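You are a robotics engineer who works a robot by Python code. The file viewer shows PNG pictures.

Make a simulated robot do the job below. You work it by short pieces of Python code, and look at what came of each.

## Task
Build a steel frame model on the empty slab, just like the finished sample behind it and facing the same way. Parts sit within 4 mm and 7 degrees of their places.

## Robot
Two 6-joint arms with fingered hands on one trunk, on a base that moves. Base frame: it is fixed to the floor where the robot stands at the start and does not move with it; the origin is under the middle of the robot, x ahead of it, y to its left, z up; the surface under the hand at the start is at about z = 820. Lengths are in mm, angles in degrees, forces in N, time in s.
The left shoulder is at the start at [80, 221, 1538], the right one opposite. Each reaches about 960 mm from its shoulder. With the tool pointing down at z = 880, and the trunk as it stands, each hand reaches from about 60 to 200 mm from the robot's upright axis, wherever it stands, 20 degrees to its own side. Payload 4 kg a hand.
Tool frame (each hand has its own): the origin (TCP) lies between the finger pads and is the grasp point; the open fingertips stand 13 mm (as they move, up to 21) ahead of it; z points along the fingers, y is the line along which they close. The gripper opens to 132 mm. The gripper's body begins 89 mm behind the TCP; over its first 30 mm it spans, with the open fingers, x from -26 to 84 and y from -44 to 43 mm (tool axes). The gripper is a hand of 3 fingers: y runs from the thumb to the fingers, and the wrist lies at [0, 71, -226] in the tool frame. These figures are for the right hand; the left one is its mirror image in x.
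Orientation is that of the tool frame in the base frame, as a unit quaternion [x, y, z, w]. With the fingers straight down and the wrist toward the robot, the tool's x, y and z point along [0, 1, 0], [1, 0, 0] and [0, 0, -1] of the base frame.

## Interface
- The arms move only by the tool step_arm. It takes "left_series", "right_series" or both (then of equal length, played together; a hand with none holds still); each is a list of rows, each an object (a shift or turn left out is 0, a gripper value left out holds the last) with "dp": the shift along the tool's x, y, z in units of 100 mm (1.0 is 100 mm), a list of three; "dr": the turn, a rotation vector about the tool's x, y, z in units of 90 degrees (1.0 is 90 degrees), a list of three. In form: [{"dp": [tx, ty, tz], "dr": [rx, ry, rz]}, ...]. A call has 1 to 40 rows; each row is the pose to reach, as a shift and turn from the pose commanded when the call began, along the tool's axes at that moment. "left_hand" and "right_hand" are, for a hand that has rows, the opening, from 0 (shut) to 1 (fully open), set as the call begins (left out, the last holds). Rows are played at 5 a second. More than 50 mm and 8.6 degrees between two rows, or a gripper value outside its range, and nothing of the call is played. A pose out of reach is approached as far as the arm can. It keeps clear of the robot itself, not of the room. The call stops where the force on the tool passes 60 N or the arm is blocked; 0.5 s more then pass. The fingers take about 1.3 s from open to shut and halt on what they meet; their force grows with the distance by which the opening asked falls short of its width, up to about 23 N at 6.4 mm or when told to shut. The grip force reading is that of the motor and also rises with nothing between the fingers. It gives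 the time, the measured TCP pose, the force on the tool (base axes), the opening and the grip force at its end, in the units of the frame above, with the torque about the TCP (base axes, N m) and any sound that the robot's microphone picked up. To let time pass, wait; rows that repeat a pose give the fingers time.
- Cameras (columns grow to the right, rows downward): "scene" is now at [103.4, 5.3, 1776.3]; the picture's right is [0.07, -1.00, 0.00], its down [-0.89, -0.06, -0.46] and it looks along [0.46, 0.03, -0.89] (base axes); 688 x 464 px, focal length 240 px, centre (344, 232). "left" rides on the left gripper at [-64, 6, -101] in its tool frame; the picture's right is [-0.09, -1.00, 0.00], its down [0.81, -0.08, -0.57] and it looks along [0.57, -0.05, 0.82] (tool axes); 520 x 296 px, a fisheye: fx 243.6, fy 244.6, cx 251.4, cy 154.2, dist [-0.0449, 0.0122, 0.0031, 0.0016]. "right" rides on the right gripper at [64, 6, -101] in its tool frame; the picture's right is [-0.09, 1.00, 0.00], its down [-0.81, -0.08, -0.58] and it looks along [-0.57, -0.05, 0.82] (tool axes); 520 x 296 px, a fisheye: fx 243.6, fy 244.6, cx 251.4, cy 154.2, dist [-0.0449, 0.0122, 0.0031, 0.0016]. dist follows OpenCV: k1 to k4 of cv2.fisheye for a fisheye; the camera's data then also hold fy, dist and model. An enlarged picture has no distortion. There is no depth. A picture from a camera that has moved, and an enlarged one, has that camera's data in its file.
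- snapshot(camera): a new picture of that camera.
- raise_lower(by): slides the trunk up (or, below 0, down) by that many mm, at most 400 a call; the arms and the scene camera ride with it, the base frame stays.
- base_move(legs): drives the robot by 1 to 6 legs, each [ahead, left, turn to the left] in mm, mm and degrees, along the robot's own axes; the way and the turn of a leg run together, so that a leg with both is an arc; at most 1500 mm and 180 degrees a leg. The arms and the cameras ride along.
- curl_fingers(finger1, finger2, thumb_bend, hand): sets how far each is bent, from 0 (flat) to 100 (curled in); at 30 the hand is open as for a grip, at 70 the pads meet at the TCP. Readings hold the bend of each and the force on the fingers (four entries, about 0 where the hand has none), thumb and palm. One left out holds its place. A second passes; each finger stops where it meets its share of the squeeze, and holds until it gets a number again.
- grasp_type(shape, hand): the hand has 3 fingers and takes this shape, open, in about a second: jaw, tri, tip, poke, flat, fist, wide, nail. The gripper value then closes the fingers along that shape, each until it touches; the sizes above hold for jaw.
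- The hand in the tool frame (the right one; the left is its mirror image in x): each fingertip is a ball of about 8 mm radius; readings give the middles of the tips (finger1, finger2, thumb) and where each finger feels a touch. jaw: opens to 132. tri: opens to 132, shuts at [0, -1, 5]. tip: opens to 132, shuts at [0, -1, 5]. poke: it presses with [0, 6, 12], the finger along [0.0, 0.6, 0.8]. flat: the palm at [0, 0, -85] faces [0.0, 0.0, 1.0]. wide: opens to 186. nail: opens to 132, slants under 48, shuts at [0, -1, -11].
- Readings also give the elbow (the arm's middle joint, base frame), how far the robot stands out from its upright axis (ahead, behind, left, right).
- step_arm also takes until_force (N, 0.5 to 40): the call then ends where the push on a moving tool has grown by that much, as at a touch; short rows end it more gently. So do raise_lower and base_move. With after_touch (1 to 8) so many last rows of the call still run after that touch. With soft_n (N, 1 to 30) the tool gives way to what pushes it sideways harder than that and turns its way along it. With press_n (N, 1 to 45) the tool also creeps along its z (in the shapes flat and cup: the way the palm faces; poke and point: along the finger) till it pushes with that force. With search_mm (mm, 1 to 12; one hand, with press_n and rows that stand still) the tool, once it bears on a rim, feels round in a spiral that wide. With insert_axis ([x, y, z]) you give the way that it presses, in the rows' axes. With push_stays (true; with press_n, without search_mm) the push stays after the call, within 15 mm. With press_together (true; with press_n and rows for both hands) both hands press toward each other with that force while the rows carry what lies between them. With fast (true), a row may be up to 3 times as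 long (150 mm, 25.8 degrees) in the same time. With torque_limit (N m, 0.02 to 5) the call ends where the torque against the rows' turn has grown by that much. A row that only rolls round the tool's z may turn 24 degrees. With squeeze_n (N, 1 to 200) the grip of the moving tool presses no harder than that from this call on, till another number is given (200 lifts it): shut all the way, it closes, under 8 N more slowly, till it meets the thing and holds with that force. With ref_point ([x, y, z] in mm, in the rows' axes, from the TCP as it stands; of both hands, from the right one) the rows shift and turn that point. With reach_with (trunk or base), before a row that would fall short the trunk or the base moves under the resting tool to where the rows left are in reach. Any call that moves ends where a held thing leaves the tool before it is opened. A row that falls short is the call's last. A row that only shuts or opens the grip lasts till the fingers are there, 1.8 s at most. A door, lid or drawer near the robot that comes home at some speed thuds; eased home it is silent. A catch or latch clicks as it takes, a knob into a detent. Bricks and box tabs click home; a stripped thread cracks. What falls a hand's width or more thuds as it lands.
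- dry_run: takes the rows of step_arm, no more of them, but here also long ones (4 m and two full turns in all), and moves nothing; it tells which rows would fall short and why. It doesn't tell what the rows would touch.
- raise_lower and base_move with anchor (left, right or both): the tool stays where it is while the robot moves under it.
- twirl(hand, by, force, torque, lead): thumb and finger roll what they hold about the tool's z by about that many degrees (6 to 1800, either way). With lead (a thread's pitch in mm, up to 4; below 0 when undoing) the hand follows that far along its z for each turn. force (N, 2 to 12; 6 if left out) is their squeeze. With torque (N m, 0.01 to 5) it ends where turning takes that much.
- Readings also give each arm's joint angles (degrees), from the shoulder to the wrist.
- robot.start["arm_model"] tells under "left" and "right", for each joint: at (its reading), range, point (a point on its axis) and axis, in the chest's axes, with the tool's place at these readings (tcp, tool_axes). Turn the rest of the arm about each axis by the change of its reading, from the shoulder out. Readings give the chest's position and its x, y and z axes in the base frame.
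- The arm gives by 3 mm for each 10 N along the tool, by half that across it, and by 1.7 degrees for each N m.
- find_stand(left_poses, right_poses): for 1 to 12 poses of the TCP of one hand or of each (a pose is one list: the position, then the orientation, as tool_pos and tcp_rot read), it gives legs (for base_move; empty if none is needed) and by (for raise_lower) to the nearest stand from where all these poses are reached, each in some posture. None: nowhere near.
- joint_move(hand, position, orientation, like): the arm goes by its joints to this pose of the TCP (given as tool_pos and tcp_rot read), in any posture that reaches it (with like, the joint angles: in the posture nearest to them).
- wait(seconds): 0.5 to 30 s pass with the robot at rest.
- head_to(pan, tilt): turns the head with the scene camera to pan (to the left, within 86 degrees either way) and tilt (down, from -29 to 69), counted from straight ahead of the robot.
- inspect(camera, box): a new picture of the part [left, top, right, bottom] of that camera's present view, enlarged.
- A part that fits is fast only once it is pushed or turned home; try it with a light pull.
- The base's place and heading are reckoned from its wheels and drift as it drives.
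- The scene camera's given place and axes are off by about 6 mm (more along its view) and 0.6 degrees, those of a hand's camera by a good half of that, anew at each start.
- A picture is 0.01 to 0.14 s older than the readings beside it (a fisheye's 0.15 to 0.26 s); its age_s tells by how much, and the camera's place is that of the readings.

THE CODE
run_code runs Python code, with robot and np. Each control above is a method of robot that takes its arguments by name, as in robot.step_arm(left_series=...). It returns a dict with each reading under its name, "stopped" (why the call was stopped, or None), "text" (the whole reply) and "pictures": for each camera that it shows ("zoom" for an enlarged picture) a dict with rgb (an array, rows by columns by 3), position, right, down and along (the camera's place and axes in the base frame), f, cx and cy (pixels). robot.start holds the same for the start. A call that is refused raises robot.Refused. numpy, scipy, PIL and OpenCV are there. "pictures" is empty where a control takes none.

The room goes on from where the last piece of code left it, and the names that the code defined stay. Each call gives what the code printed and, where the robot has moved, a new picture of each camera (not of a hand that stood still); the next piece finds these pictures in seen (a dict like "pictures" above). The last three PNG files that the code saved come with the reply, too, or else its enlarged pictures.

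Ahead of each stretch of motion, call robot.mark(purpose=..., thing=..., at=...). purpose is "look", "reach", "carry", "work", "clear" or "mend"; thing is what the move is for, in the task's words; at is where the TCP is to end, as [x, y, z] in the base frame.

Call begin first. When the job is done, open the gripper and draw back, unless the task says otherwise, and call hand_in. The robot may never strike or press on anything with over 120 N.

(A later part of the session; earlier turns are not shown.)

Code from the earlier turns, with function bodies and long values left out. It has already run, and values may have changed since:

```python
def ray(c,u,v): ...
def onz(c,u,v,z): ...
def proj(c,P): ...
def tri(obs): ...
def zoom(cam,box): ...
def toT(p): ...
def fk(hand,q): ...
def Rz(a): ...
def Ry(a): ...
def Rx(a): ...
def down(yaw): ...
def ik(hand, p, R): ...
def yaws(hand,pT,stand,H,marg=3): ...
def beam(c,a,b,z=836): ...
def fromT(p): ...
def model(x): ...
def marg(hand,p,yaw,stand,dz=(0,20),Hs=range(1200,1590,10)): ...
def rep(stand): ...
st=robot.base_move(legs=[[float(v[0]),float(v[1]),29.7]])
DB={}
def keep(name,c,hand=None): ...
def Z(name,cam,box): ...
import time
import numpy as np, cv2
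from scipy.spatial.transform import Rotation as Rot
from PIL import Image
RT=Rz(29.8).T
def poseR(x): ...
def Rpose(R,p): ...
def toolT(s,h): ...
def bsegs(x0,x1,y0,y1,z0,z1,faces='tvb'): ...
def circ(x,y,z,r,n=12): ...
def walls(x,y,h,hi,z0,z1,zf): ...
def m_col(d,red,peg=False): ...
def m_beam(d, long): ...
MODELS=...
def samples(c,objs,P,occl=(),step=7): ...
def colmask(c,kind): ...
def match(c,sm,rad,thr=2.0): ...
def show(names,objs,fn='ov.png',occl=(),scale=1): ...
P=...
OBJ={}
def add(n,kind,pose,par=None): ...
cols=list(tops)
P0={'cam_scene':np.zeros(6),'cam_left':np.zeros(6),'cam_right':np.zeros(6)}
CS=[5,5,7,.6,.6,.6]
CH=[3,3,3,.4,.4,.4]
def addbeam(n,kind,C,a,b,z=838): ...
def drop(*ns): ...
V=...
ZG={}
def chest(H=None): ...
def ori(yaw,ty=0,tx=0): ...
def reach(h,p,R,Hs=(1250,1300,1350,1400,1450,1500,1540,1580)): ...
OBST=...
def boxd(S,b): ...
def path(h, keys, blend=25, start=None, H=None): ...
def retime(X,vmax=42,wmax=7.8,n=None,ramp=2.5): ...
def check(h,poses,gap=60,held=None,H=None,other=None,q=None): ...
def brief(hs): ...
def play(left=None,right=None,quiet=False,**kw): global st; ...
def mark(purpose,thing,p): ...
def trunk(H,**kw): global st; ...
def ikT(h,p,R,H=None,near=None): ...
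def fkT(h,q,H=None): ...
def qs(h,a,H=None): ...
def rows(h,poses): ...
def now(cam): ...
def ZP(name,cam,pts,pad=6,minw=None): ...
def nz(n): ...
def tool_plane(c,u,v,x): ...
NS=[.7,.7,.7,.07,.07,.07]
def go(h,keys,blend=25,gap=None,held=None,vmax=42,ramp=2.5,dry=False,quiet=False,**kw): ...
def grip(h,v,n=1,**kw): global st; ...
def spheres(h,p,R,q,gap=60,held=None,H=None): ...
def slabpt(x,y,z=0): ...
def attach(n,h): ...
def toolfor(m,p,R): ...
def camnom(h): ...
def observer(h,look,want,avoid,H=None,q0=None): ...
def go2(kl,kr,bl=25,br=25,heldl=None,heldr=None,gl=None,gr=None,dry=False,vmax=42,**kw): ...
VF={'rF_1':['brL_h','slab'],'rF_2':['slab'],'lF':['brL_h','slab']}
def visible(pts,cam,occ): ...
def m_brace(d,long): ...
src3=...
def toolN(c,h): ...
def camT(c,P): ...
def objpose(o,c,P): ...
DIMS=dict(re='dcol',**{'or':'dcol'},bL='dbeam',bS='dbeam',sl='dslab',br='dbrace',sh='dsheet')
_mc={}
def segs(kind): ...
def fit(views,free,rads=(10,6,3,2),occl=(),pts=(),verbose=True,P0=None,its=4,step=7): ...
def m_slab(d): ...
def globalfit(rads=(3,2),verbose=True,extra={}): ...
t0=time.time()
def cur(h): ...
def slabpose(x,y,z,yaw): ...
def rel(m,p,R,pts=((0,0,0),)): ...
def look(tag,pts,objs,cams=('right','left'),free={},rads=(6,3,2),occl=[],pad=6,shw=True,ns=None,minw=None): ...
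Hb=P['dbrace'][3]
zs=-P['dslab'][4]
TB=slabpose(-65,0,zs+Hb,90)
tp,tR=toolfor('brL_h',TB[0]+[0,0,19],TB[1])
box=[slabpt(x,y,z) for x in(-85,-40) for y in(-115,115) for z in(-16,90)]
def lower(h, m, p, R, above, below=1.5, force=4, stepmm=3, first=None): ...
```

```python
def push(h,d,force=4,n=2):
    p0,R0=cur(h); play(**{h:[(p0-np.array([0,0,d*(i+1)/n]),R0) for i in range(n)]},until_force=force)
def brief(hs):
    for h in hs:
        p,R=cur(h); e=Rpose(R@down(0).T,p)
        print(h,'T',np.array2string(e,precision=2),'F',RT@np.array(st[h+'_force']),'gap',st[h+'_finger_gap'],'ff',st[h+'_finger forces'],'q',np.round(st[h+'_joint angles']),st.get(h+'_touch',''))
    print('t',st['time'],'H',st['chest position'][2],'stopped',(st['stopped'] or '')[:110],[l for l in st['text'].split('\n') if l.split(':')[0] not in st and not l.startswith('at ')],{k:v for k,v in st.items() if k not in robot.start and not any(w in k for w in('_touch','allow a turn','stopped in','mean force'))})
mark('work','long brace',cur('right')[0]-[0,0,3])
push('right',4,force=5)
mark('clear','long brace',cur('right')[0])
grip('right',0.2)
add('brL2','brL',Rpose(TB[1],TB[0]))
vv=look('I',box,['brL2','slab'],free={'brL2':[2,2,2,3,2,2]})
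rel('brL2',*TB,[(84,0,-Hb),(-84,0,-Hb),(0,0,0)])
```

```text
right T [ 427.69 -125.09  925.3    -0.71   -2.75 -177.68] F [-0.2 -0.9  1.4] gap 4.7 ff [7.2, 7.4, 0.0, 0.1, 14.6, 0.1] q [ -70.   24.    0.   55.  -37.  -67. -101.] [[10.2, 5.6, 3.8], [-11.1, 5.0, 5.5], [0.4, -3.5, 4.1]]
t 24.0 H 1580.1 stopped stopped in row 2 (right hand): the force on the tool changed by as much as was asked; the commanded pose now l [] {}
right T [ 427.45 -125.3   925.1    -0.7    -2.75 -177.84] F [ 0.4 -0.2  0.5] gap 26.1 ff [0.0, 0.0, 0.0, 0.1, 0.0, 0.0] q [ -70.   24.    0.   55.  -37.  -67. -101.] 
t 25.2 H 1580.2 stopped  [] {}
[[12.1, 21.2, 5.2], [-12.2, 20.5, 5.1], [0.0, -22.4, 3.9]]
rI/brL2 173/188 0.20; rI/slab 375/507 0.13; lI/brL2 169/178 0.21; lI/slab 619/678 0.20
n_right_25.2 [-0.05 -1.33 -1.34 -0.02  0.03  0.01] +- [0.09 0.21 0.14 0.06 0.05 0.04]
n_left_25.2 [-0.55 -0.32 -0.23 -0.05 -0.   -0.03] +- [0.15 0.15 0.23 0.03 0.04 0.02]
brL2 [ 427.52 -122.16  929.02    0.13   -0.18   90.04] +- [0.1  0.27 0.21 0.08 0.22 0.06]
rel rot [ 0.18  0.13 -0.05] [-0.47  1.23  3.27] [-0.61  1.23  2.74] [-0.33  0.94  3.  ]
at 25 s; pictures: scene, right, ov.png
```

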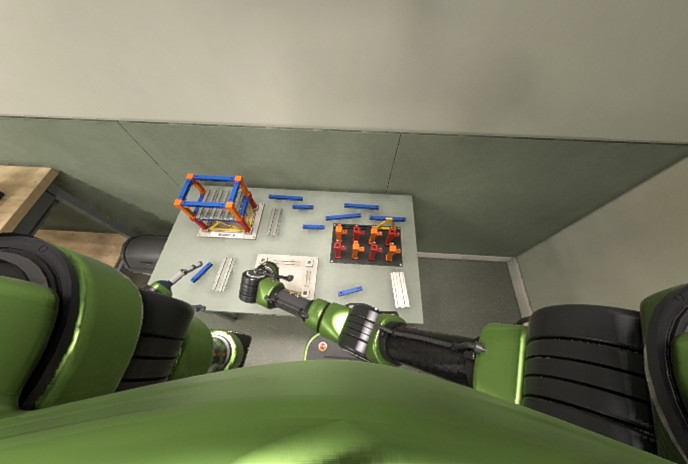

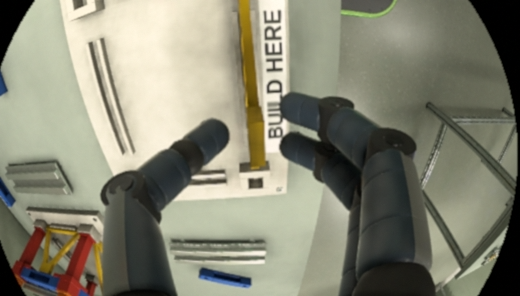

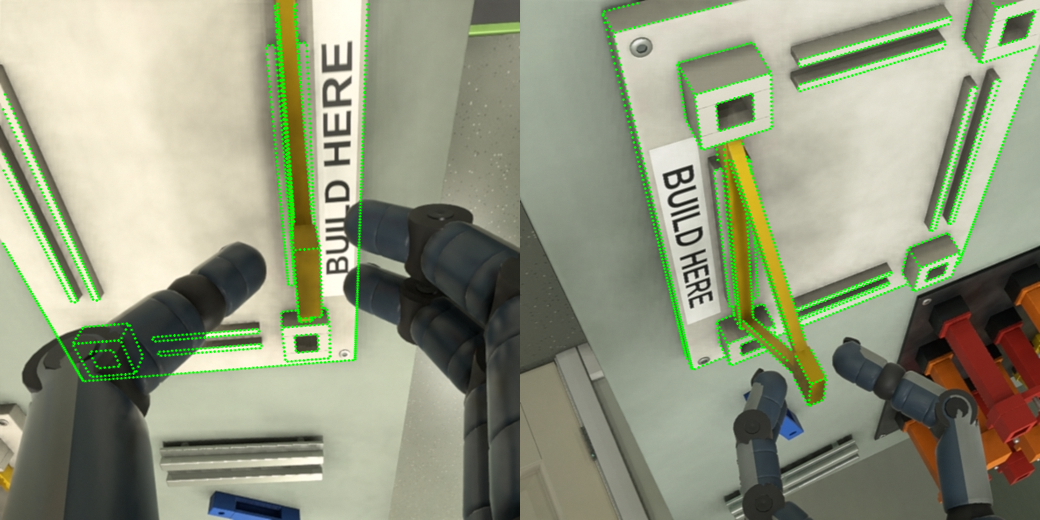

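```python
Z('sI_sample','scene',[160,168,274,245]); Z('rI_sample','right',[20,195,130,296]); Z('lI_sample','left',[330,0,470,110])
C=camT(DB['sI_sample'],P); print(onz(C,235,385,848))
```

```text
[676.  300.2 848. ]
at 25 s; pictures: 086_zoom.png, 087_zoom.png, 088_zoom.png
```

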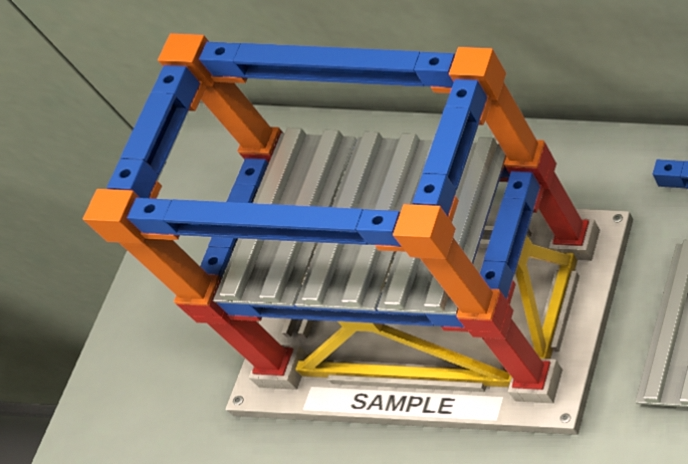

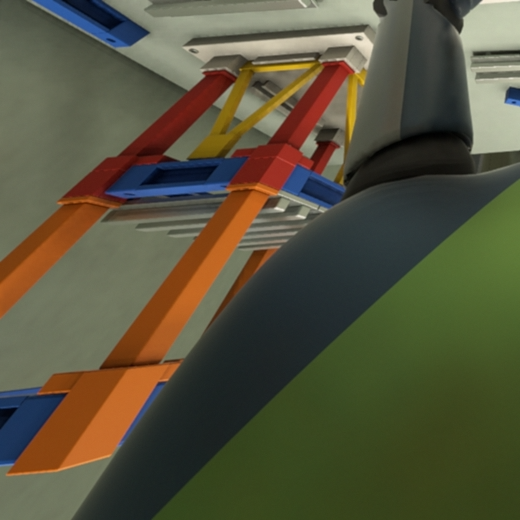

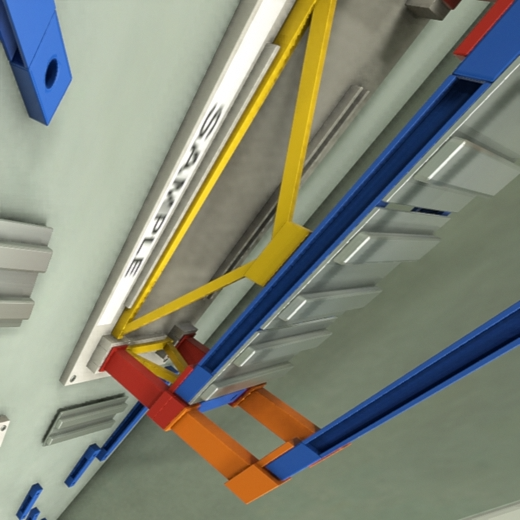

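```python
def m_sheet(d):
    L,W,t,rc,rw,rh=d
    B=[(-L,L,-W,W,-t,0)]+[(-L,L,g*rc-rw,g*rc+rw,0,rh) for g in(1,-1)]
    S=bsegs(*B[0],'t')+bsegs(*B[1],'tvb')+bsegs(*B[2],'tvb')
    return S,B
MODELS['sheet']=lambda P:m_sheet(P['dsheet']); P['dsheet']=np.array([74,26,2,13,5,7.])
def colmask(c,kind):
    key='m_'+kind[:2]
    if key not in c:
        hsv=cv2.cvtColor(c['rgb'],cv2.COLOR_RGB2HSV).astype(int); h,s,v=hsv[...,0],hsv[...,1],hsv[...,2]
        if kind[:2]=='re': m=((h<7)|(h>170))&(s>90)
        elif kind[:2]=='or': m=(h>=6)&(h<19)&(s>110)
        elif kind[:2]=='br': m=(h>=19)&(h<34)&(s>110)
        elif kind[0]=='b': m=(h>100)&(h<125)&(s>115)
        else: m=(s<60)&(v>(95 if kind=='slab' else 70))
        c[key]=cv2.dilate(m.astype(np.uint8),np.ones((7,7),np.uint8))>0
    return c[key]
C=camT(DB['sI_sample'],P)
a,b,c_=[onz(C,*uv,831.5) for uv in[(238,399),(565,417),(617,218)]]; print(a,b,c_,(a+c_)/2)
add('sslab','slab',[*((a+c_)/2)[:2],847.9,0,0,0])
print([onz(C,*uv,1055) for uv in[(108,204),(423,219),(475,59),(183,47)]])
print([tri([(C,*u),(camT(DB['sA_sample'],P),*v)]) for u,v in[((108,204),(59,216)),((423,219),(386,232))]])
def build(pre,c,yaw=0):
    out={}
    def A(n,kind,x,y,z,w): out[pre+n]=(kind,[*(np.array(c)+Rz(yaw)@[x,y,z]),0,0,yaw+w])
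    for n,(x,y,w) in dict(FL=(-65,100,0),FR=(-65,-100,90),BL=(65,100,-90),BR=(65,-100,180)).items():
        A('r'+n,'red',x,y,HC,w);A('o'+n,'ora',x,y,2*HC,w)
    for l,z in(('1',HC-20+HBM),('2',2*HC-20+HBM)):
        A('F'+l,'bL',-65,0,z,90);A('B'+l,'bL',65,0,z,90);A('L'+l,'bS',0,100,z,0);A('R'+l,'bS',0,-100,z,0)
    A('brF','brL',-65,0,81,90);A('brR','brS',0,-100,81,0)
    for n,y in(('shL',54),('shM',0),('shR',-54)): A(n,'sheet',0,y,HC-20+HBM+2,0)
    return out
HC=103.5;HBM=17.2
SM=build('S',P['sslab'][:3])
for n,(k,x) in SM.items(): add(n,k,x)
sam=list(SM)+['sslab']
show(['sI_sample','lI_sample'],sam,'ov.png')
```

```text
[672.3 305.5 831.5] [672.3  51.3 831.5] [855.7  51.8 831.5] [764.  178.7 831.5]
[array([ 698.8,  278.3, 1055. ]), array([ 699.7,   74.1, 1055. ]), array([ 830.6,   75.8, 1055. ]), array([ 828.7,  277.1, 1055. ])]
[(array([ 696.4,  274.7, 1059. ]), [0.20450769453723816, 0.2045076945373183]), (array([ 692.3,   67.7, 1065.8]), [0.33014842590730537, 0.33014842590727744])]
at 25 s; pictures: ov.png
```

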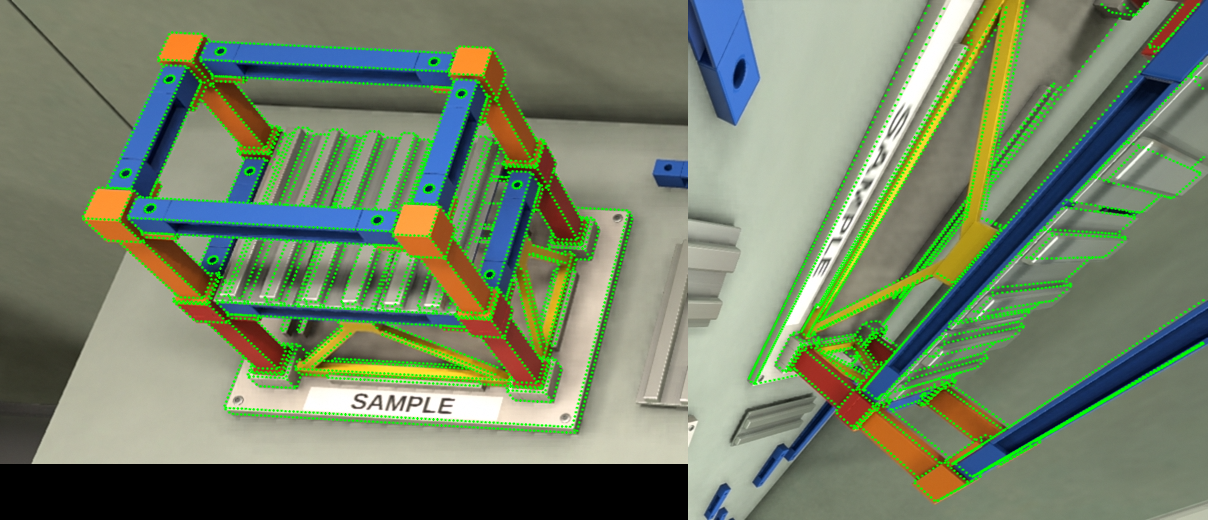

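```python
Z('sI_left','scene',[180,205,294,300]); Z('rI_sh','right',[170,215,290,290])
C=camT(DB['sA_rf'],P); cs=[onz(C,*uv,828) for uv in[(404,121),(485,116),(524,335),(439,340)]]; print(cs)
d=(cs[0]+cs[1]-cs[2]-cs[3]); add('shR','sheet',[*np.mean(cs,0),0,0,np.degrees(np.arctan2(d[1],d[0]))])
add('shB','sheet',[768,-28,828,0,0,0]); add('shL','sheet',[472,147,828,0,0,0]); add('bLF','bS',[488,238,838,0,0,-45]); ZG['bLF']=0
show(['sI_left','rI_sh'],['shB','shL','bLF'],'ov1.png'); show(['sA_rf','rC_3'],['shR','shB'],'ov2.png')
VSm={n:sam for n in['sI_sample','sA_sample','lI_sample','rI_sample','lA_sample']}
fr={n:[1.5,1.5,1.5,0,0,0] for n in sam}; fr.update({nz(n):NS for n in VSm})
fit(VSm,fr,rads=(4,2.5,2),P0=P0,verbose=False)
for n in sam: print(n,P[n][:3]-P['sslab'][:3],end='; ')
print(P['sslab'])
```

```text
[array([ 541.1, -572.9,  828. ]), array([ 548. , -628.3,  828. ]), array([ 402.9, -644.6,  828. ]), array([ 396.5, -590.4,  828. ])]
SrFL [-64.6 100.1 104. ]; SoFL [-64.  101.1 206.7]; SrFR [-64.6 -99.8 104.2]; SoFR [-64.7 -99.8 207.8]; SrBL [ 66.  100.1 103.3]; SoBL [ 65.8 100.7 207.2]; SrBR [ 65.2 -99.8 104.2]; SoBR [  65.1 -100.   208.1]; SF1 [-64.5   0.3 101.6]; SB1 [ 66.4   1.  101.3]; SL1 [  1.  101.1 100.7]; SR1 [   0.1 -100.   102.1]; SF2 [-62.9   2.3 203. ]; SB2 [ 68.6   3.1 201.7]; SL2 [  1.1 101.2 204.7]; SR2 [  0.4 -99.8 205.7]; SbrF [-64.9  -0.2  81.4]; SbrR [  0.3 -99.8  81.1]; SshL [  1.5  55.5 102.5]; SshM [  1.    0.9 102.7]; SshR [  1.4 -53.2 102.4]; sslab [0. 0. 0.]; [762.8 177.7 848.    0.    0.    0. ]
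at 25 s; pictures: ov1.png, ov2.png
```

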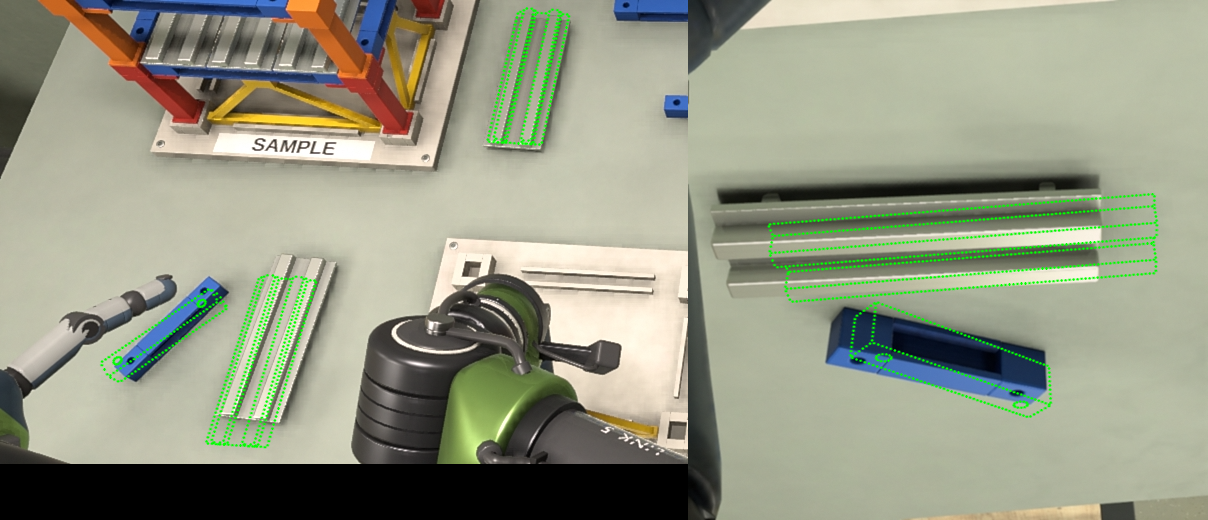

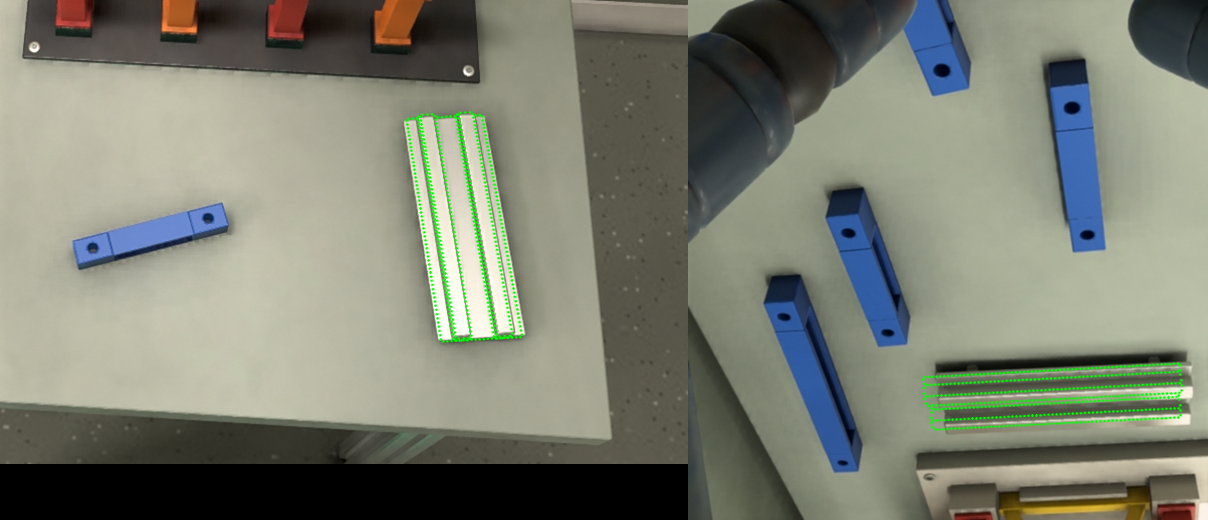

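```python
P['dbrace'][3]=97.4; P['dbrace'][6]=12.1; P['dbeam'][2]=17.6
for n in V:
    V[n]=[o for o in V[n]]
V.update({'rI':['brL2','slab'],'lI':['brL2','slab']})
OBST['brF']=(421,435,-207,-39,800,930)
del OBST['rack']
def colbox(n):
    x,y=P[n][:2]; OBST[n]=(x-12,x+12,y-12,y+12,800,944); OBST[n+'b']=(x,x+34,y-8,y+8,918,924); OBST[n+'c']=(x-8,x+8,y-34,y,918,924); OBST[n+'p']=(x+23,x+29,y-3,y+3,918,935); OBST[n+'q']=(x-3,x+3,y-29,y-23,918,935)
def rmbox(n):
    for s in('','b','c','p','q'): OBST.pop(n+s,None)
for n in cols: colbox(n)
def check(h,poses,gap=60,held=None,H=None,other=None,q=None,lim=25):
    q=np.array(st[h+'_joint angles'] if q is None else q,float); mm=99; best={}; dq=0; o='left' if h=='right' else 'right'; im=0
    for i,(p,R) in enumerate(poses):
        m,q1=ikT(h,p,R,H,near=q)
        if q1 is not None: dq=max(dq,np.abs(q1-q).max()); q=q1
        if m<mm: mm=m; im=i
        S=spheres(h,p,R,q,gap,held,H)
        ds={n:boxd(S,b).min() for n,b in OBST.items()}
        op,oR=other[min(i,len(other)-1)] if other else cur(o)
        if H and not other: op=op+[0,0,H-chest()[0][2]]
        S2=spheres(o,op,oR,ikT(o,op,oR,H)[1],st[o+'_finger_gap'],None,H)
        ds['arm']=(np.linalg.norm(S[:,None,:3]-S2[None,:,:3],axis=2)-S[:,None,3]-S2[None,:,3]).min()
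        for n,d in ds.items():
            if d<best.get(n,(lim*(2 if n in('arm','sample','wall') else 1),))[0]: best[n]=(round(d),i)
    print(h,len(poses),'rows; joint margin %.0f@%d dq %.0f'%(mm,im,dq),'end q',q.round(),best)
    return mm,best
p0,R0_=cur('right'); tg=np.array([755.2,-557.2,919.5]); Rg=ori(180.1,2)
keys=[(p0+[0,0,55],R0_),([600,-400,1010],ori(180)),(tg+[0,0,70],Rg),(tg,Rg)]
ps=go('right',keys,blend=45,gap=20,dry=True)
```

```text
right 18 rows; joint margin 3@15 dq 9 end q [  -8.   21.    0.   58.  -10.  -40. -168.] {'brF': (2, 0), 'arm': (42, 1), 'rB4': (-4, 17), 'rB4b': (-2, 17), 'rB4p': (-8, 17), 'oB3q': (20, 17), 'rB4c': (14, 17), 'rB4q': (16, 17), 'oB3c': (20, 17)}
every row is in reach
at 25 s; pictures: scene
```

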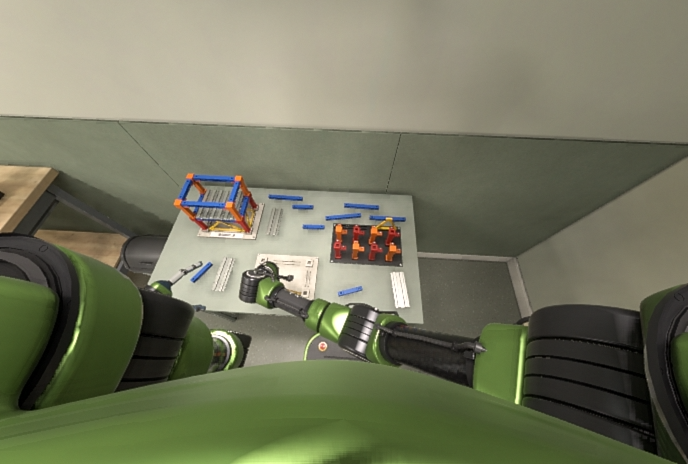

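```python
p0,R0_=cur('right')
ZP('lJ','left',[p0+R0_@np.array(x) for x in[(0,80,15),(0,-80,15),(0,80,-95),(0,-80,-95)]],pad=4)
Z('rJ','right',[90,70,430,296])
def drawS(n,S,fn=None):
    c=DB[n]; im=c['rgb'].copy(); C=camT(c,P)
    for s in S:
        d=s[:3]-C['position']; a=np.cross(d,[0,0,1.]); a/=np.linalg.norm(a); b=np.cross(d,a); b/=np.linalg.norm(b)
        th=np.linspace(0,2*np.pi,24); uv=proj(C,s[:3]+s[3]*(np.outer(np.cos(th),a)+np.outer(np.sin(th),b)))
        cv2.polylines(im,[np.round(uv*16).astype(np.int32)],True,(0,255,0),1,cv2.LINE_AA,4)
    return im
S=spheres('right',p0,R0_,None,26)[:15]
Image.fromarray(np.hstack([drawS('lJ',S),drawS('rJ',S)])).resize((1456,728)).save('ov.png')
```

```text
at 25 s; pictures: ov.png
```

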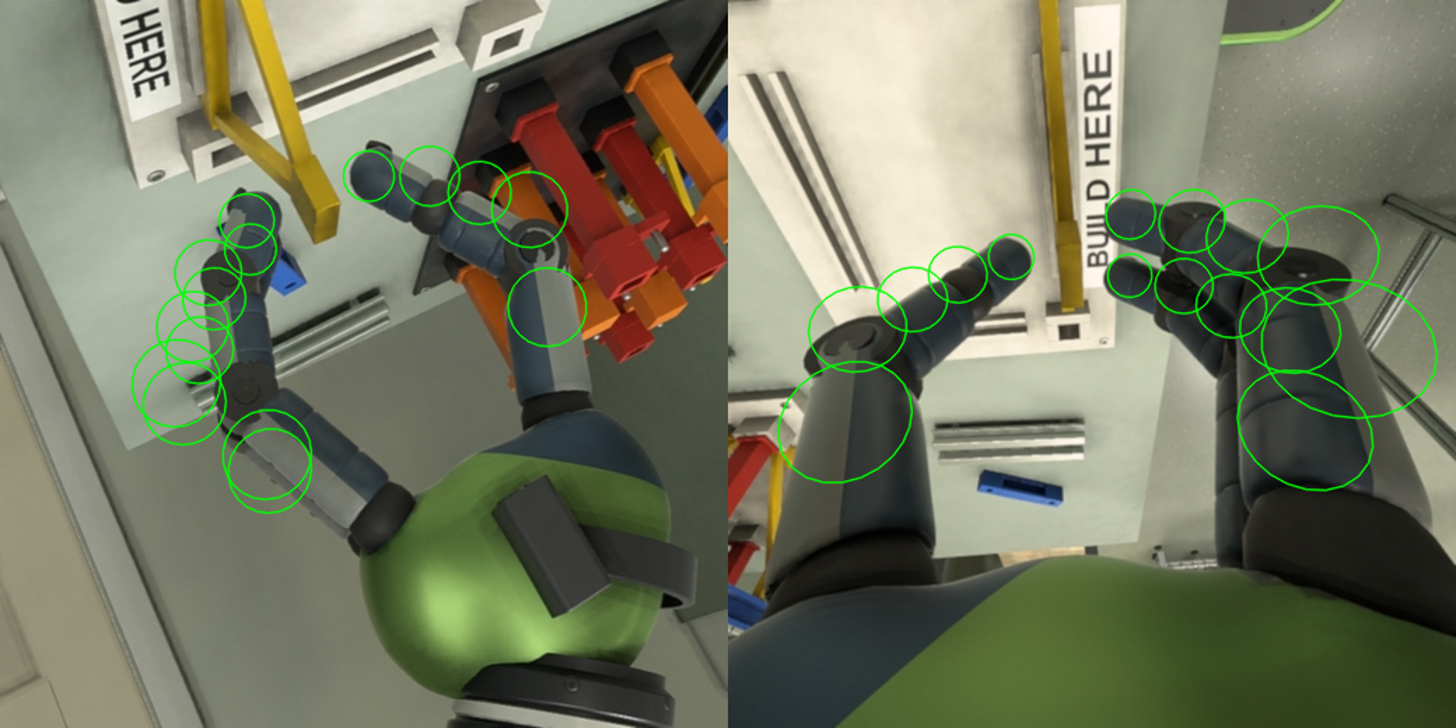

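```python
def tp_(n,h,u,v,x):
    c=DB[n]; o,d=ray(camT(c,P),u,v); p,R=toolN(c,h); o=R.T@(o-p); d=R.T@d; return o+d*(x-o[0])/d[0]
print('thumb L',[tp_('lJ','right',u/1.4,v/1.4,x) for u,v,x in[(430,205,-4),(537,250,-10),(555,410,0),(373,146,0)]])
print('thumb R',[tp_('rJ','right',u/1.4-520,v/1.4,x) for u,v,x in[(968,295,4),(857,335,10)]])
print('f R',[tp_('rJ','right',u/1.4-520,v/1.4,x) for u,v,x in[(1192,213,20),(1303,272,22)]])
print('f L',[tp_('lJ','right',u/1.4,v/1.4,x) for u,v,x in[(222,277,-20),(247,388,-22),(380,520,-12),(240,192,11)]])
```

```text
thumb L [array([ -4. , -31.9, -14.3]), array([-10. , -51.4, -44.4]), array([  0. , -32.4, -87.4]), array([  0. , -27.4,  13.3])]
thumb R [array([  4. , -29.3, -22.8]), array([ 10., -49., -44.])]
f R [array([ 20. ,  34.1, -16. ]), array([ 22. ,  43.7, -49.9])]
f L [array([-20. ,  36. , -10.3]), array([-22. ,  44.6, -42.6]), array([-12. ,  29.4, -90.1]), array([11. , 15. , 23.3])]
at 25 s; pictures: none, as the robot has not moved
```

```python
def spheres(h,p,R,q,gap=60,held=None,H=None):
    sx=1 if h=='right' else -1; g=gap/2+8; I=lambda v:np.interp(gap,[0,26,132],v)
    m,mz,k,kz=I([23,34,77]),I([-11,-13,-17]),I([41,47,63]),I([-41,-44,-52])
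    L=[(x,s*y,z,r) for x,s in((11.7,1),(-11.7,1),(0,-1)) for y,z,r in((g,4.7,8),((g+m)/2,(mz+5)/2,9.5),(m,mz,9.5),((m+k)/2,(mz+kz)/2,10),(k,kz,11.5),((k+31)/2,(kz-89)/2,12))]
    L+=[(0,0,-120,45),(0,10,-150,48),(66*sx,6,-105,22),(0,40,-190,50),(0,71,-226,62)]
    S=[(*(p+R@np.array(l[:3])),l[3]) for l in L]
    if q is not None:
        pts=fkT(h,q,H)[2]
        for t in(0,.25,.5,.75): S.append((*(pts[3]*(1-t)+pts[5]*t),75 if t==0 else 52))
        S.append((*(pts[3]*.6+pts[1]*.4),60))
    if held is not None: S+=[(*(p+R@np.array(l[:3],float)),l[3]) for l in held]
    return np.array(S)
ps=retime(path('right',keys,blend=45)); mm,b=check('right',ps,22)
if min(v[0] for v in b.values())>=2:
    mark('reach','short brace',tg)
    play(right=ps,right_hand=0.17)
    box=[tg+np.array([x,y,z]) for x in(-60,60) for y in(-40,60) for z in(-20,20)]
    vv=look('K',box,['brS','rB4','b5'],cams=('right',),occl=cols)
    p,R=cur('right'); print('brace in tool',R.T@(objpose('brS',dict(st=st),P)[0]-p))
```

```text
right 18 rows; joint margin 3@15 dq 9 end q [  -8.   21.    0.   58.  -10.  -40. -168.] {'brF': (3, 0), 'arm': (42, 1), 'rB4p': (6, 17), 'rB4': (16, 17), 'rB4b': (4, 17)}
right T [ 758.   -552.    916.4     1.86   -0.26 -179.29] F [-0.7 -0.2  0.2] gap 22.3 ff [0.0, 0.0, 0.0, 0.1, 0.0, 0.1] q [  -9.   22.    0.   56.  -10.  -40. -168.] 
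t 29.4 H 1580.0 stopped  [] {}
rK/brS 65/74 0.41; rK/rB4 135/195 0.35; rK/b5 108/155 0.12
n_right_29.4 [-0.05 -0.18  1.03 -0.01 -0.03 -0.01] +- [0.07 0.08 0.1  0.05 0.05 0.05]
brace in tool [ 5.1  2.8 -4.1]
at 29 s; pictures: scene, right, ov.png
```

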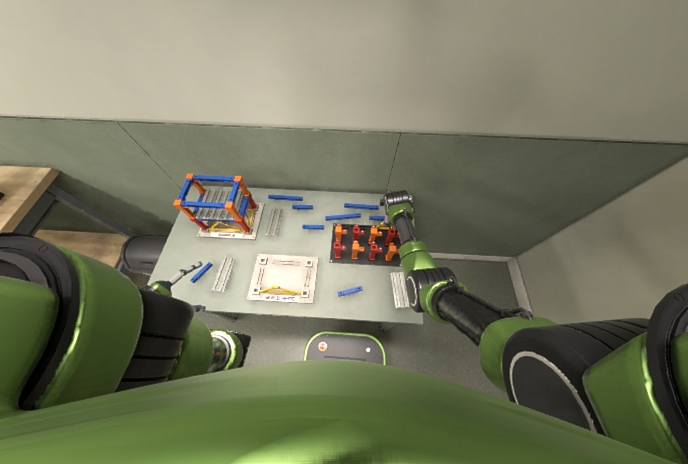

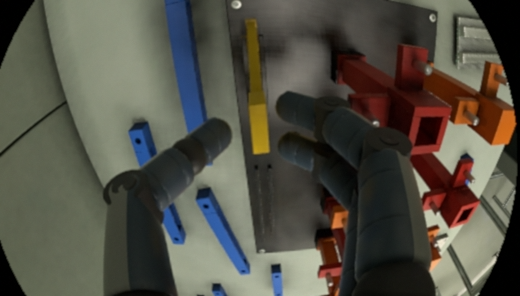

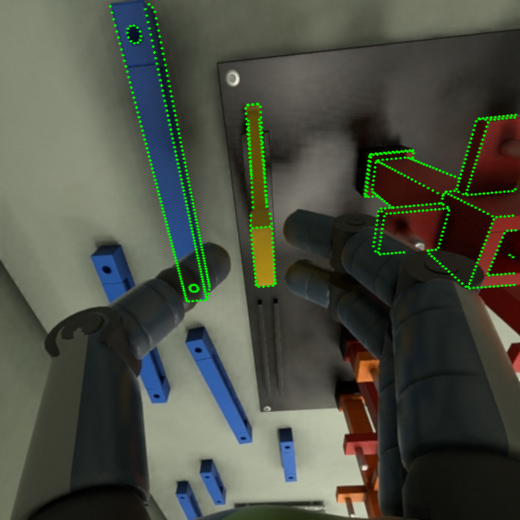

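```python
src4=r'''
def sk(v): return np.array([[0,-v[2],v[1]],[v[2],0,-v[0]],[-v[1],v[0],0]])
def kf_reset(h,sp=1.5,sr=.35):
    p,R=toolT(st,h); KF[h]=[p,R,np.diag([sp**2]*3+[np.radians(sr)**2]*3)]
def kf_update(h,w=1):
    p,R,S=KF[h]; m,M=toolT(st,h); y=np.r_[m-p,Rot.from_matrix(M@R.T).as_rotvec()]
    N=np.diag([1.4**2]*3+[np.radians(.33)**2]*3)/w; K=S@np.linalg.inv(S+N); d=K@y
    KF[h]=[p+d[:3],Rot.from_rotvec(d[3:]).as_matrix()@R,(np.eye(6)-K)@S]; return y
def rows(h,poses,base=None):
    if base is None: base=KF[h][:2] if np.linalg.norm(poses[-1][0]-cur(h)[0])>110 or len(poses)>14 else cur(h)
    p0,R0=base; out=[]; last=np.zeros(3)
    for p,R in poses:
        v=np.degrees(Rot.from_matrix(R0.T@R).as_rotvec()); a=np.linalg.norm(v)
        if a>1e-6:
            w=v/a*(a-360)
            if np.linalg.norm(w-last)<np.linalg.norm(v-last): v=w
        last=v; out.append(dict(dp=[float(x) for x in R0.T@(p-p0)/100],dr=[float(x) for x in v/90]))
    return out
def step(**a):
    global st
    st=robot.step_arm(**a)
    for h in('left','right'):
        rs=a.get(h+'_series')
        if not rs: continue
        p,R,S=KF[h]; r=rs[-1]; loose=st['stopped'] or any(k in a for k in('press_n','soft_n'))
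        if st['stopped']:
            m=toolT(st,h)[0]; r=min(rs,key=lambda r:np.linalg.norm(p+R@np.array(r.get('dp',[0,0,0]))*100-m))
        d=R@np.array(r.get('dp',[0,0,0]))*100; F=np.eye(6); F[:3,3:]=-sk(d); S=F@S@F.T+np.diag([.05**2]*3+[np.radians(.01)**2]*3)
        if loose: S=S+np.diag([1,1,25,0,0,0.])
        if 'soft_n' in a or 'search_mm' in a: S=S+np.diag([25,25,25]+[np.radians(.3)**2]*3)
        KF[h]=[p+d,R@Rot.from_rotvec(np.radians(np.array(r.get('dr',[0,0,0]))*90)).as_matrix(),S]
        y=kf_update(h,1 if np.linalg.norm(d)>20 or loose else .1)
        LOG.append(dict(h=h,rows=rs,t=st['time'],y=y,kw={k:v for k,v in a.items() if 'series' not in k},q=st[h+'_joint angles'],stopped=st['stopped'],kf=KF[h][:2]))
    return st
def play(left=None,right=None,quiet=False,rel=None,**kw):
    hs=[h for h,x in(('left',left),('right',right)) if x]; D=dict(left=left,right=right); n=max(len(D[h]) for h in hs)
    for h in hs: D[h]=D[h]+[D[h][-1]]*(n-len(D[h]))
    for i in range(0,n,40):
        a={h+'_series':rows(h,D[h][i:i+40],cur(h) if rel else KF[h][:2] if (i or rel is False) else None) for h in hs}; step(**a,**kw)
        if st['stopped']: break
    if not quiet: brief(hs)
    return st
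def grip(h,v,n=1,**kw):
    step(**{h+'_series':[dict(dp=[0,0,0])]*n,h+'_hand':v},**kw); brief([h]); print(st[h+'_fingertips'])
def trunk(H,**kw):
    global st
    by=float(H-st['chest position'][2]); st=robot.raise_lower(by=by,**kw)
    for h in KF:
        if kw.get('anchor') not in(h,'both'): KF[h][0]=KF[h][0]+[0,0,by]
        KF[h][2]=KF[h][2]+np.diag([1,1,2,0,0,0.])*(9 if kw.get('anchor') in(h,'both') else 1); kf_update(h)
    brief(['left','right'])
def intool(h,n,l=(0,0,0)):
    p,R=cur(h); q,Q=objpose(n,dict(st=st),P); return R.T@(q+Q@np.array(l,float)-p)
'''
open('mot2.py','w').write(src4); exec(src4); KF={};LOG=[]
kf_reset('left');kf_reset('right',sr=.2)
mark('reach','short brace',tg)
go('right',[(tg+[-0.3,0,0],Rg)],vmax=5,ramp=1)
vv=look('L',box,['brS','rB4','b5'],cams=('right',),occl=cols,shw=False)
print(intool('right','brS'))
if abs(intool('right','brS')[0])<1.5: grip('right',0.0,squeeze_n=15)
```

```text
right 3 rows; joint margin 4@0 dq 1 end q [  -8.   21.    0.   58.  -10.  -40. -167.] {'rB4': (15, 2), 'rB4b': (4, 2), 'rB4p': (5, 2)}
right T [ 757.74 -556.69  919.6     1.76   -0.31 -179.71] F [-0.3 -0.1  0.3] gap 22.3 ff [0.1, 0.0, 0.0, 0.0, 0.0, 0.1] q [  -8.   22.    0.   58.  -10.  -40. -168.] 
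t 30.2 H 1580.0 stopped  [] {}
err [2.84 0.51 0.1 ] [0.23 0.31 0.19]
rL/brS 74/105 0.38; rL/rB4 120/190 0.47; rL/b5 109/156 0.14
n_right_30.2 [-0.52  0.46 -0.46  0.01 -0.03 -0.01] +- [0.07 0.09 0.1  0.06 0.05 0.05]
[ 1.   2.  -2.6]
right T [ 757.54 -557.04  919.4     1.82   -0.4  -179.81] F [-0.1  0.5  0.2] gap 5.0 ff [7.1, 7.4, 0.0, 0.1, 14.1, 0.1] q [  -8.   22.    0.   58.  -10.  -40. -168.] [[12.3, 3.9, 5.3], [-12.4, 3.7, 5.3], [-0.2, -4.8, 2.9]]
t 31.7 H 1580.0 stopped  [] {}
[[12.2, 9.9, 4.7], [-12.1, 9.8, 4.0], [0.4, -11.0, 2.7]]
at 32 s; pictures: scene, right, 102_zoom.png
```

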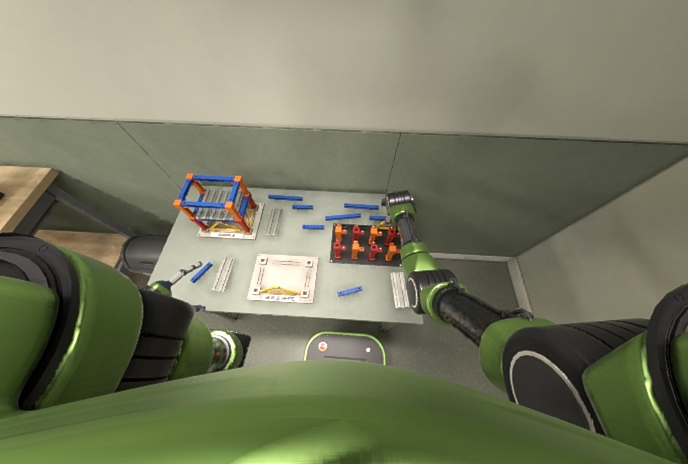

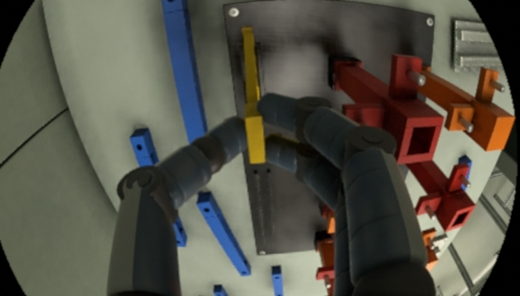

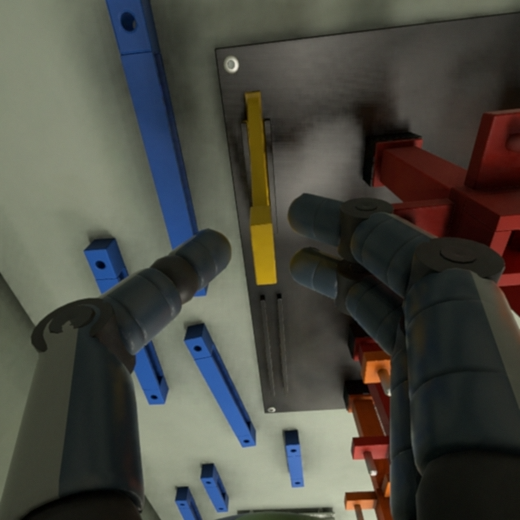

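```python
m=attach('brS','right'); P[m][0]+=1.5; P['brS'][2]=921.8; print(P[m])
Hb=P['dbrace'][3]; TS=slabpose(0,-100,81.1,0)
tp,tR=toolfor('brS_h',TS[0]+[0,0,21],TS[1]); print(tp,Rpose(tR@down(0).T,tp))
heldS=[(x,0,91,5) for x in(-45,-20,0,20,45)]
p0,R0_=cur('right')
keys=[(p0+[0,0,50],R0_),([750,-500,1055],ori(175,2)),([670,-270,1050],ori(150,2)),([540,-228,975],ori(112,2)),(tp,tR)]
ps=go('right',keys,blend=40,held=heldS,dry=True,vmax=38)
```

```text
[  3.9   0.2   2.3  -0.4  -1.8 -90.1]
[ 493.2 -226.8  947.6] [ 493.2 -226.8  947.6    1.8   -0.4   90.2]
right 21 rows; joint margin 3@20 dq 9 end q [ -56.   32.    0.   47.  -22. -112.  -37.] {'table': (9, 0), 'rB4': (24, 0), 'rB4b': (15, 0), 'rB4p': (15, 0), 'rB2': (14, 8), 'rB2p': (24, 7), 'oB1': (12, 9), 'oB1p': (22, 9), 'oB1q': (22, 9), 'slab': (0, 20), 'brF': (17, 20)}
every row is in reach
at 32 s; pictures: scene
```

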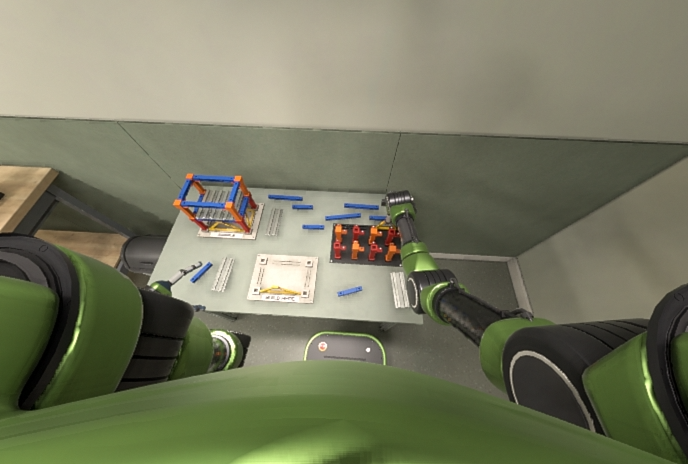

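```python
P['brS_h'][0]=-0.6
tp,tR=toolfor('brS_h',TS[0]+[0,0,23],TS[1])
keys=[(p0+[0,0,50],R0_),([750,-500,1062],ori(175,2)),([670,-260,1058],ori(150,2)),([535,-224,978],ori(110,2)),(tp,tR)]
mark('carry','short brace',tp-[0,0,23])
go('right',keys,blend=40,held=heldS,vmax=36)
boxS=[slabpt(x,y,z) for x in(-85,85) for y in(-125,-80) for z in(-16,100)]
vv=look('M',boxS,['brS_h','slab'],free={'brS_h':[1,1,1,3,2,2]},rads=(14,8,4,2),occl=['brL2'])
rel('brS_h',*TS,[(49,0,-Hb),(-49,0,-Hb)])
```

```text
right 22 rows; joint margin 3@1 dq 9 end q [ -56.   32.    0.   46.  -22. -112.  -37.] {'table': (9, 0), 'rB4': (24, 0), 'rB4b': (15, 0), 'rB4p': (15, 0), 'rB2': (21, 9), 'oB1': (19, 10), 'slab': (2, 21), 'brF': (13, 21)}
right T [ 493.33 -223.76  949.8     1.8    -0.36   90.21] F [ 0.1 -0.3 -1.6] gap 4.0 ff [6.9, 7.0, 0.1, 0.0, 14.0, 0.0] q [ -56.   32.    0.   47.  -22. -112.  -37.] [[11.6, 4.7, 4.7], [-11.9, 4.4, 4.9], [-0.4, -4.0, 4.0]]
t 36.6 H 1582.0 stopped  [] {}
err [ 0.18 -1.37  0.14] [-0.04 -0.02  0.02]
rM/brS_h 117/153 0.25; rM/slab 173/333 0.36; lM/brS_h 96/202 0.57; lM/slab 339/376 0.18
n_right_36.6 [ 0.64 -1.24  0.82 -0.02 -0.01  0.12] +- [0.14 0.14 0.29 0.07 0.06 0.05]
n_left_36.6 [-0.43 -0.32  0.19 -0.02  0.03 -0.06] +- [0.22 0.39 0.34 0.05 0.04 0.04]
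brS_h [  0.03  -0.15   2.78  -3.74  -1.81 -90.22] +- [0.06 0.25 0.31 0.08 0.18 0.17]
rel rot [-3.41 -0.03  0.03] [ 1.26 -7.73 24.6 ] [ 1.26 -7.78 24.56]
at 37 s; pictures: scene, right, ov.png
```

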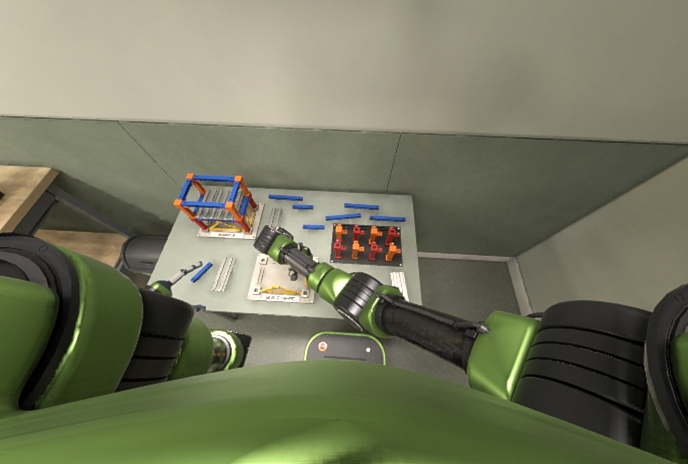

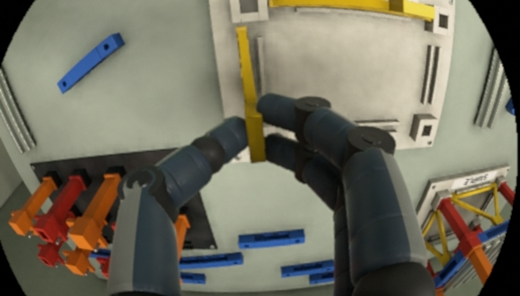

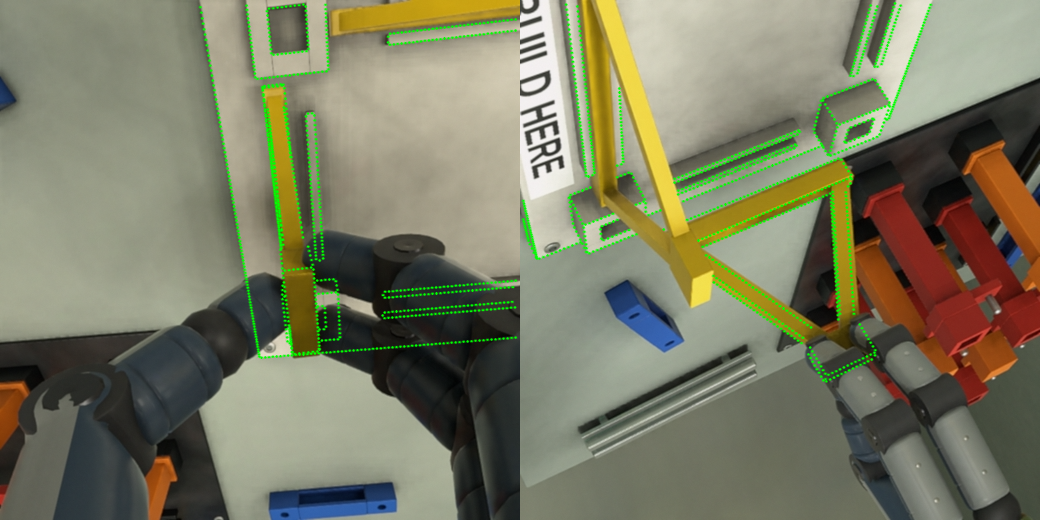

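```python
np.set_printoptions(precision=2)
def qof(h,p,R,s): 
    global st
    old=st; st=s; q=ikT(h,p,R,near=np.array(s[h+'_joint angles']))[1]; st=old; return q
seq=['rC_1','rF_1','rG','rH','rI','rK','rL','rM']
for n in seq:
    c=DB[n]; s=c['st']; q=qof('right',*toolN(c,'right'),s); q2=qof('right',*toolT(s,'right'),s)
    print(n,s['time'],'vis',np.delete(q,2),'read-vis',np.delete(np.array(s['right_joint angles'])-q,2),'tcp-vis',np.delete(q2-q,2))
for L in LOG: print(L['t'],L['y'][:3],np.degrees(L['y'][3:]),np.delete(qof('right',*L['kf'],st),2))
print([ (k,P[k]) for k in P if k.startswith('n_right')])
```

```text
rC_1 11.6 vis [ -24.14   25.66   63.03  -19.39  -52.13 -149.23] read-vis [ 0.14 -0.36  0.67  0.49 -0.37 -0.47] tcp-vis [ 0.07 -0.12  0.36  0.17 -0.13 -0.21]
rF_1 19.3 vis [ -71.02   23.55   60.75  -39.26  -73.1  -101.22] read-vis [-0.18  0.15 -0.65  0.06  0.2   0.52] tcp-vis [-0.01  0.15 -0.35 -0.03  0.14  0.14]
rG 20.3 vis [ -69.88   23.32   59.33  -37.09  -69.62 -103.03] read-vis [-0.42  0.08 -0.33  0.09 -0.08  0.23] tcp-vis [-0.11  0.24 -0.42  0.04  0.23  0.05]
rH 22.8 vis [ -69.85   24.1    55.54  -37.06  -67.35 -101.63] read-vis [-0.15  0.4  -0.54  0.06  0.05  0.23] tcp-vis [-0.08  0.14 -0.04 -0.07 -0.08  0.05]
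rI 25.2 vis [ -69.94   24.36   55.13  -37.19  -67.43 -101.3 ] read-vis [-0.16  0.14 -0.23  0.09  0.13  0.  ] tcp-vis [-0.03 -0.09  0.26  0.01 -0.06 -0.06]
rK 29.4 vis [  -8.71   22.33   56.62   -9.84  -39.63 -167.72] read-vis [ 0.01 -0.13 -0.12  0.14  0.03 -0.08] tcp-vis [-0.01  0.1  -0.33 -0.03  0.2   0.05]
rL 30.2 vis [  -8.28   22.02   57.41   -9.57  -40.13 -167.91] read-vis [ 0.18 -0.42  0.49 -0.03 -0.27 -0.19] tcp-vis [ 0.06  0.09 -0.05  0.07 -0.06 -0.12]
rM 36.6 vis [ -56.23   31.77   46.78  -21.79 -112.12  -37.29] read-vis [-0.17  0.03  0.02  0.29  0.02  0.29] tcp-vis [-0.1   0.24 -0.55  0.2   0.22  0.35]
30.2 [2.79 0.33 1.13] [0.23 0.28 0.18] [  -8.27   21.39   57.81  -10.04  -39.75 -167.51]
31.7 [ 2.3  -0.05  0.81] [0.16 0.36 0.07] [  -8.26   21.43   57.76  -10.02  -39.75 -167.53]
36.6 [ 0.18 -1.37  0.14] [-0.04 -0.02  0.02] [ -56.37   32.1    46.08  -21.53 -111.83  -36.89]
[('n_right_4.5', array([-0.22, -1.04,  0.16, -0.01,  0.06, -0.02])), ('n_right_3.1', array([ 0.  ,  0.7 ,  0.33, -0.04, -0.03,  0.05])), ('n_right_11.6', array([ 0.02,  0.49, -1.07, -0.06,  0.04, -0.04])), ('n_right_19.3', array([-0.1 , -0.61,  0.68,  0.  , -0.01,  0.01])), ('n_right_20.3', array([ 0.76, -1.81,  0.34, -0.05, -0.06, -0.2 ])), ('n_right_22.8', array([-0.  , -1.37, -1.17, -0.04,  0.09, -0.01])), ('n_right_25.2', array([ 0.19, -0.25, -0.73, -0.08,  0.04, -0.04])), ('n_right_29.4', array([-0.05, -0.18,  1.03, -0.01, -0.03, -0.01])), ('n_right_30.2', array([-0.52,  0.46, -0.46,  0.01, -0.03, -0.01])), ('n_right_36.6', array([ 0.64, -1.24,  0.82, -0.02, -0.01,  0.12]))]
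at 37 s; pictures: none, as the robot has not moved
```

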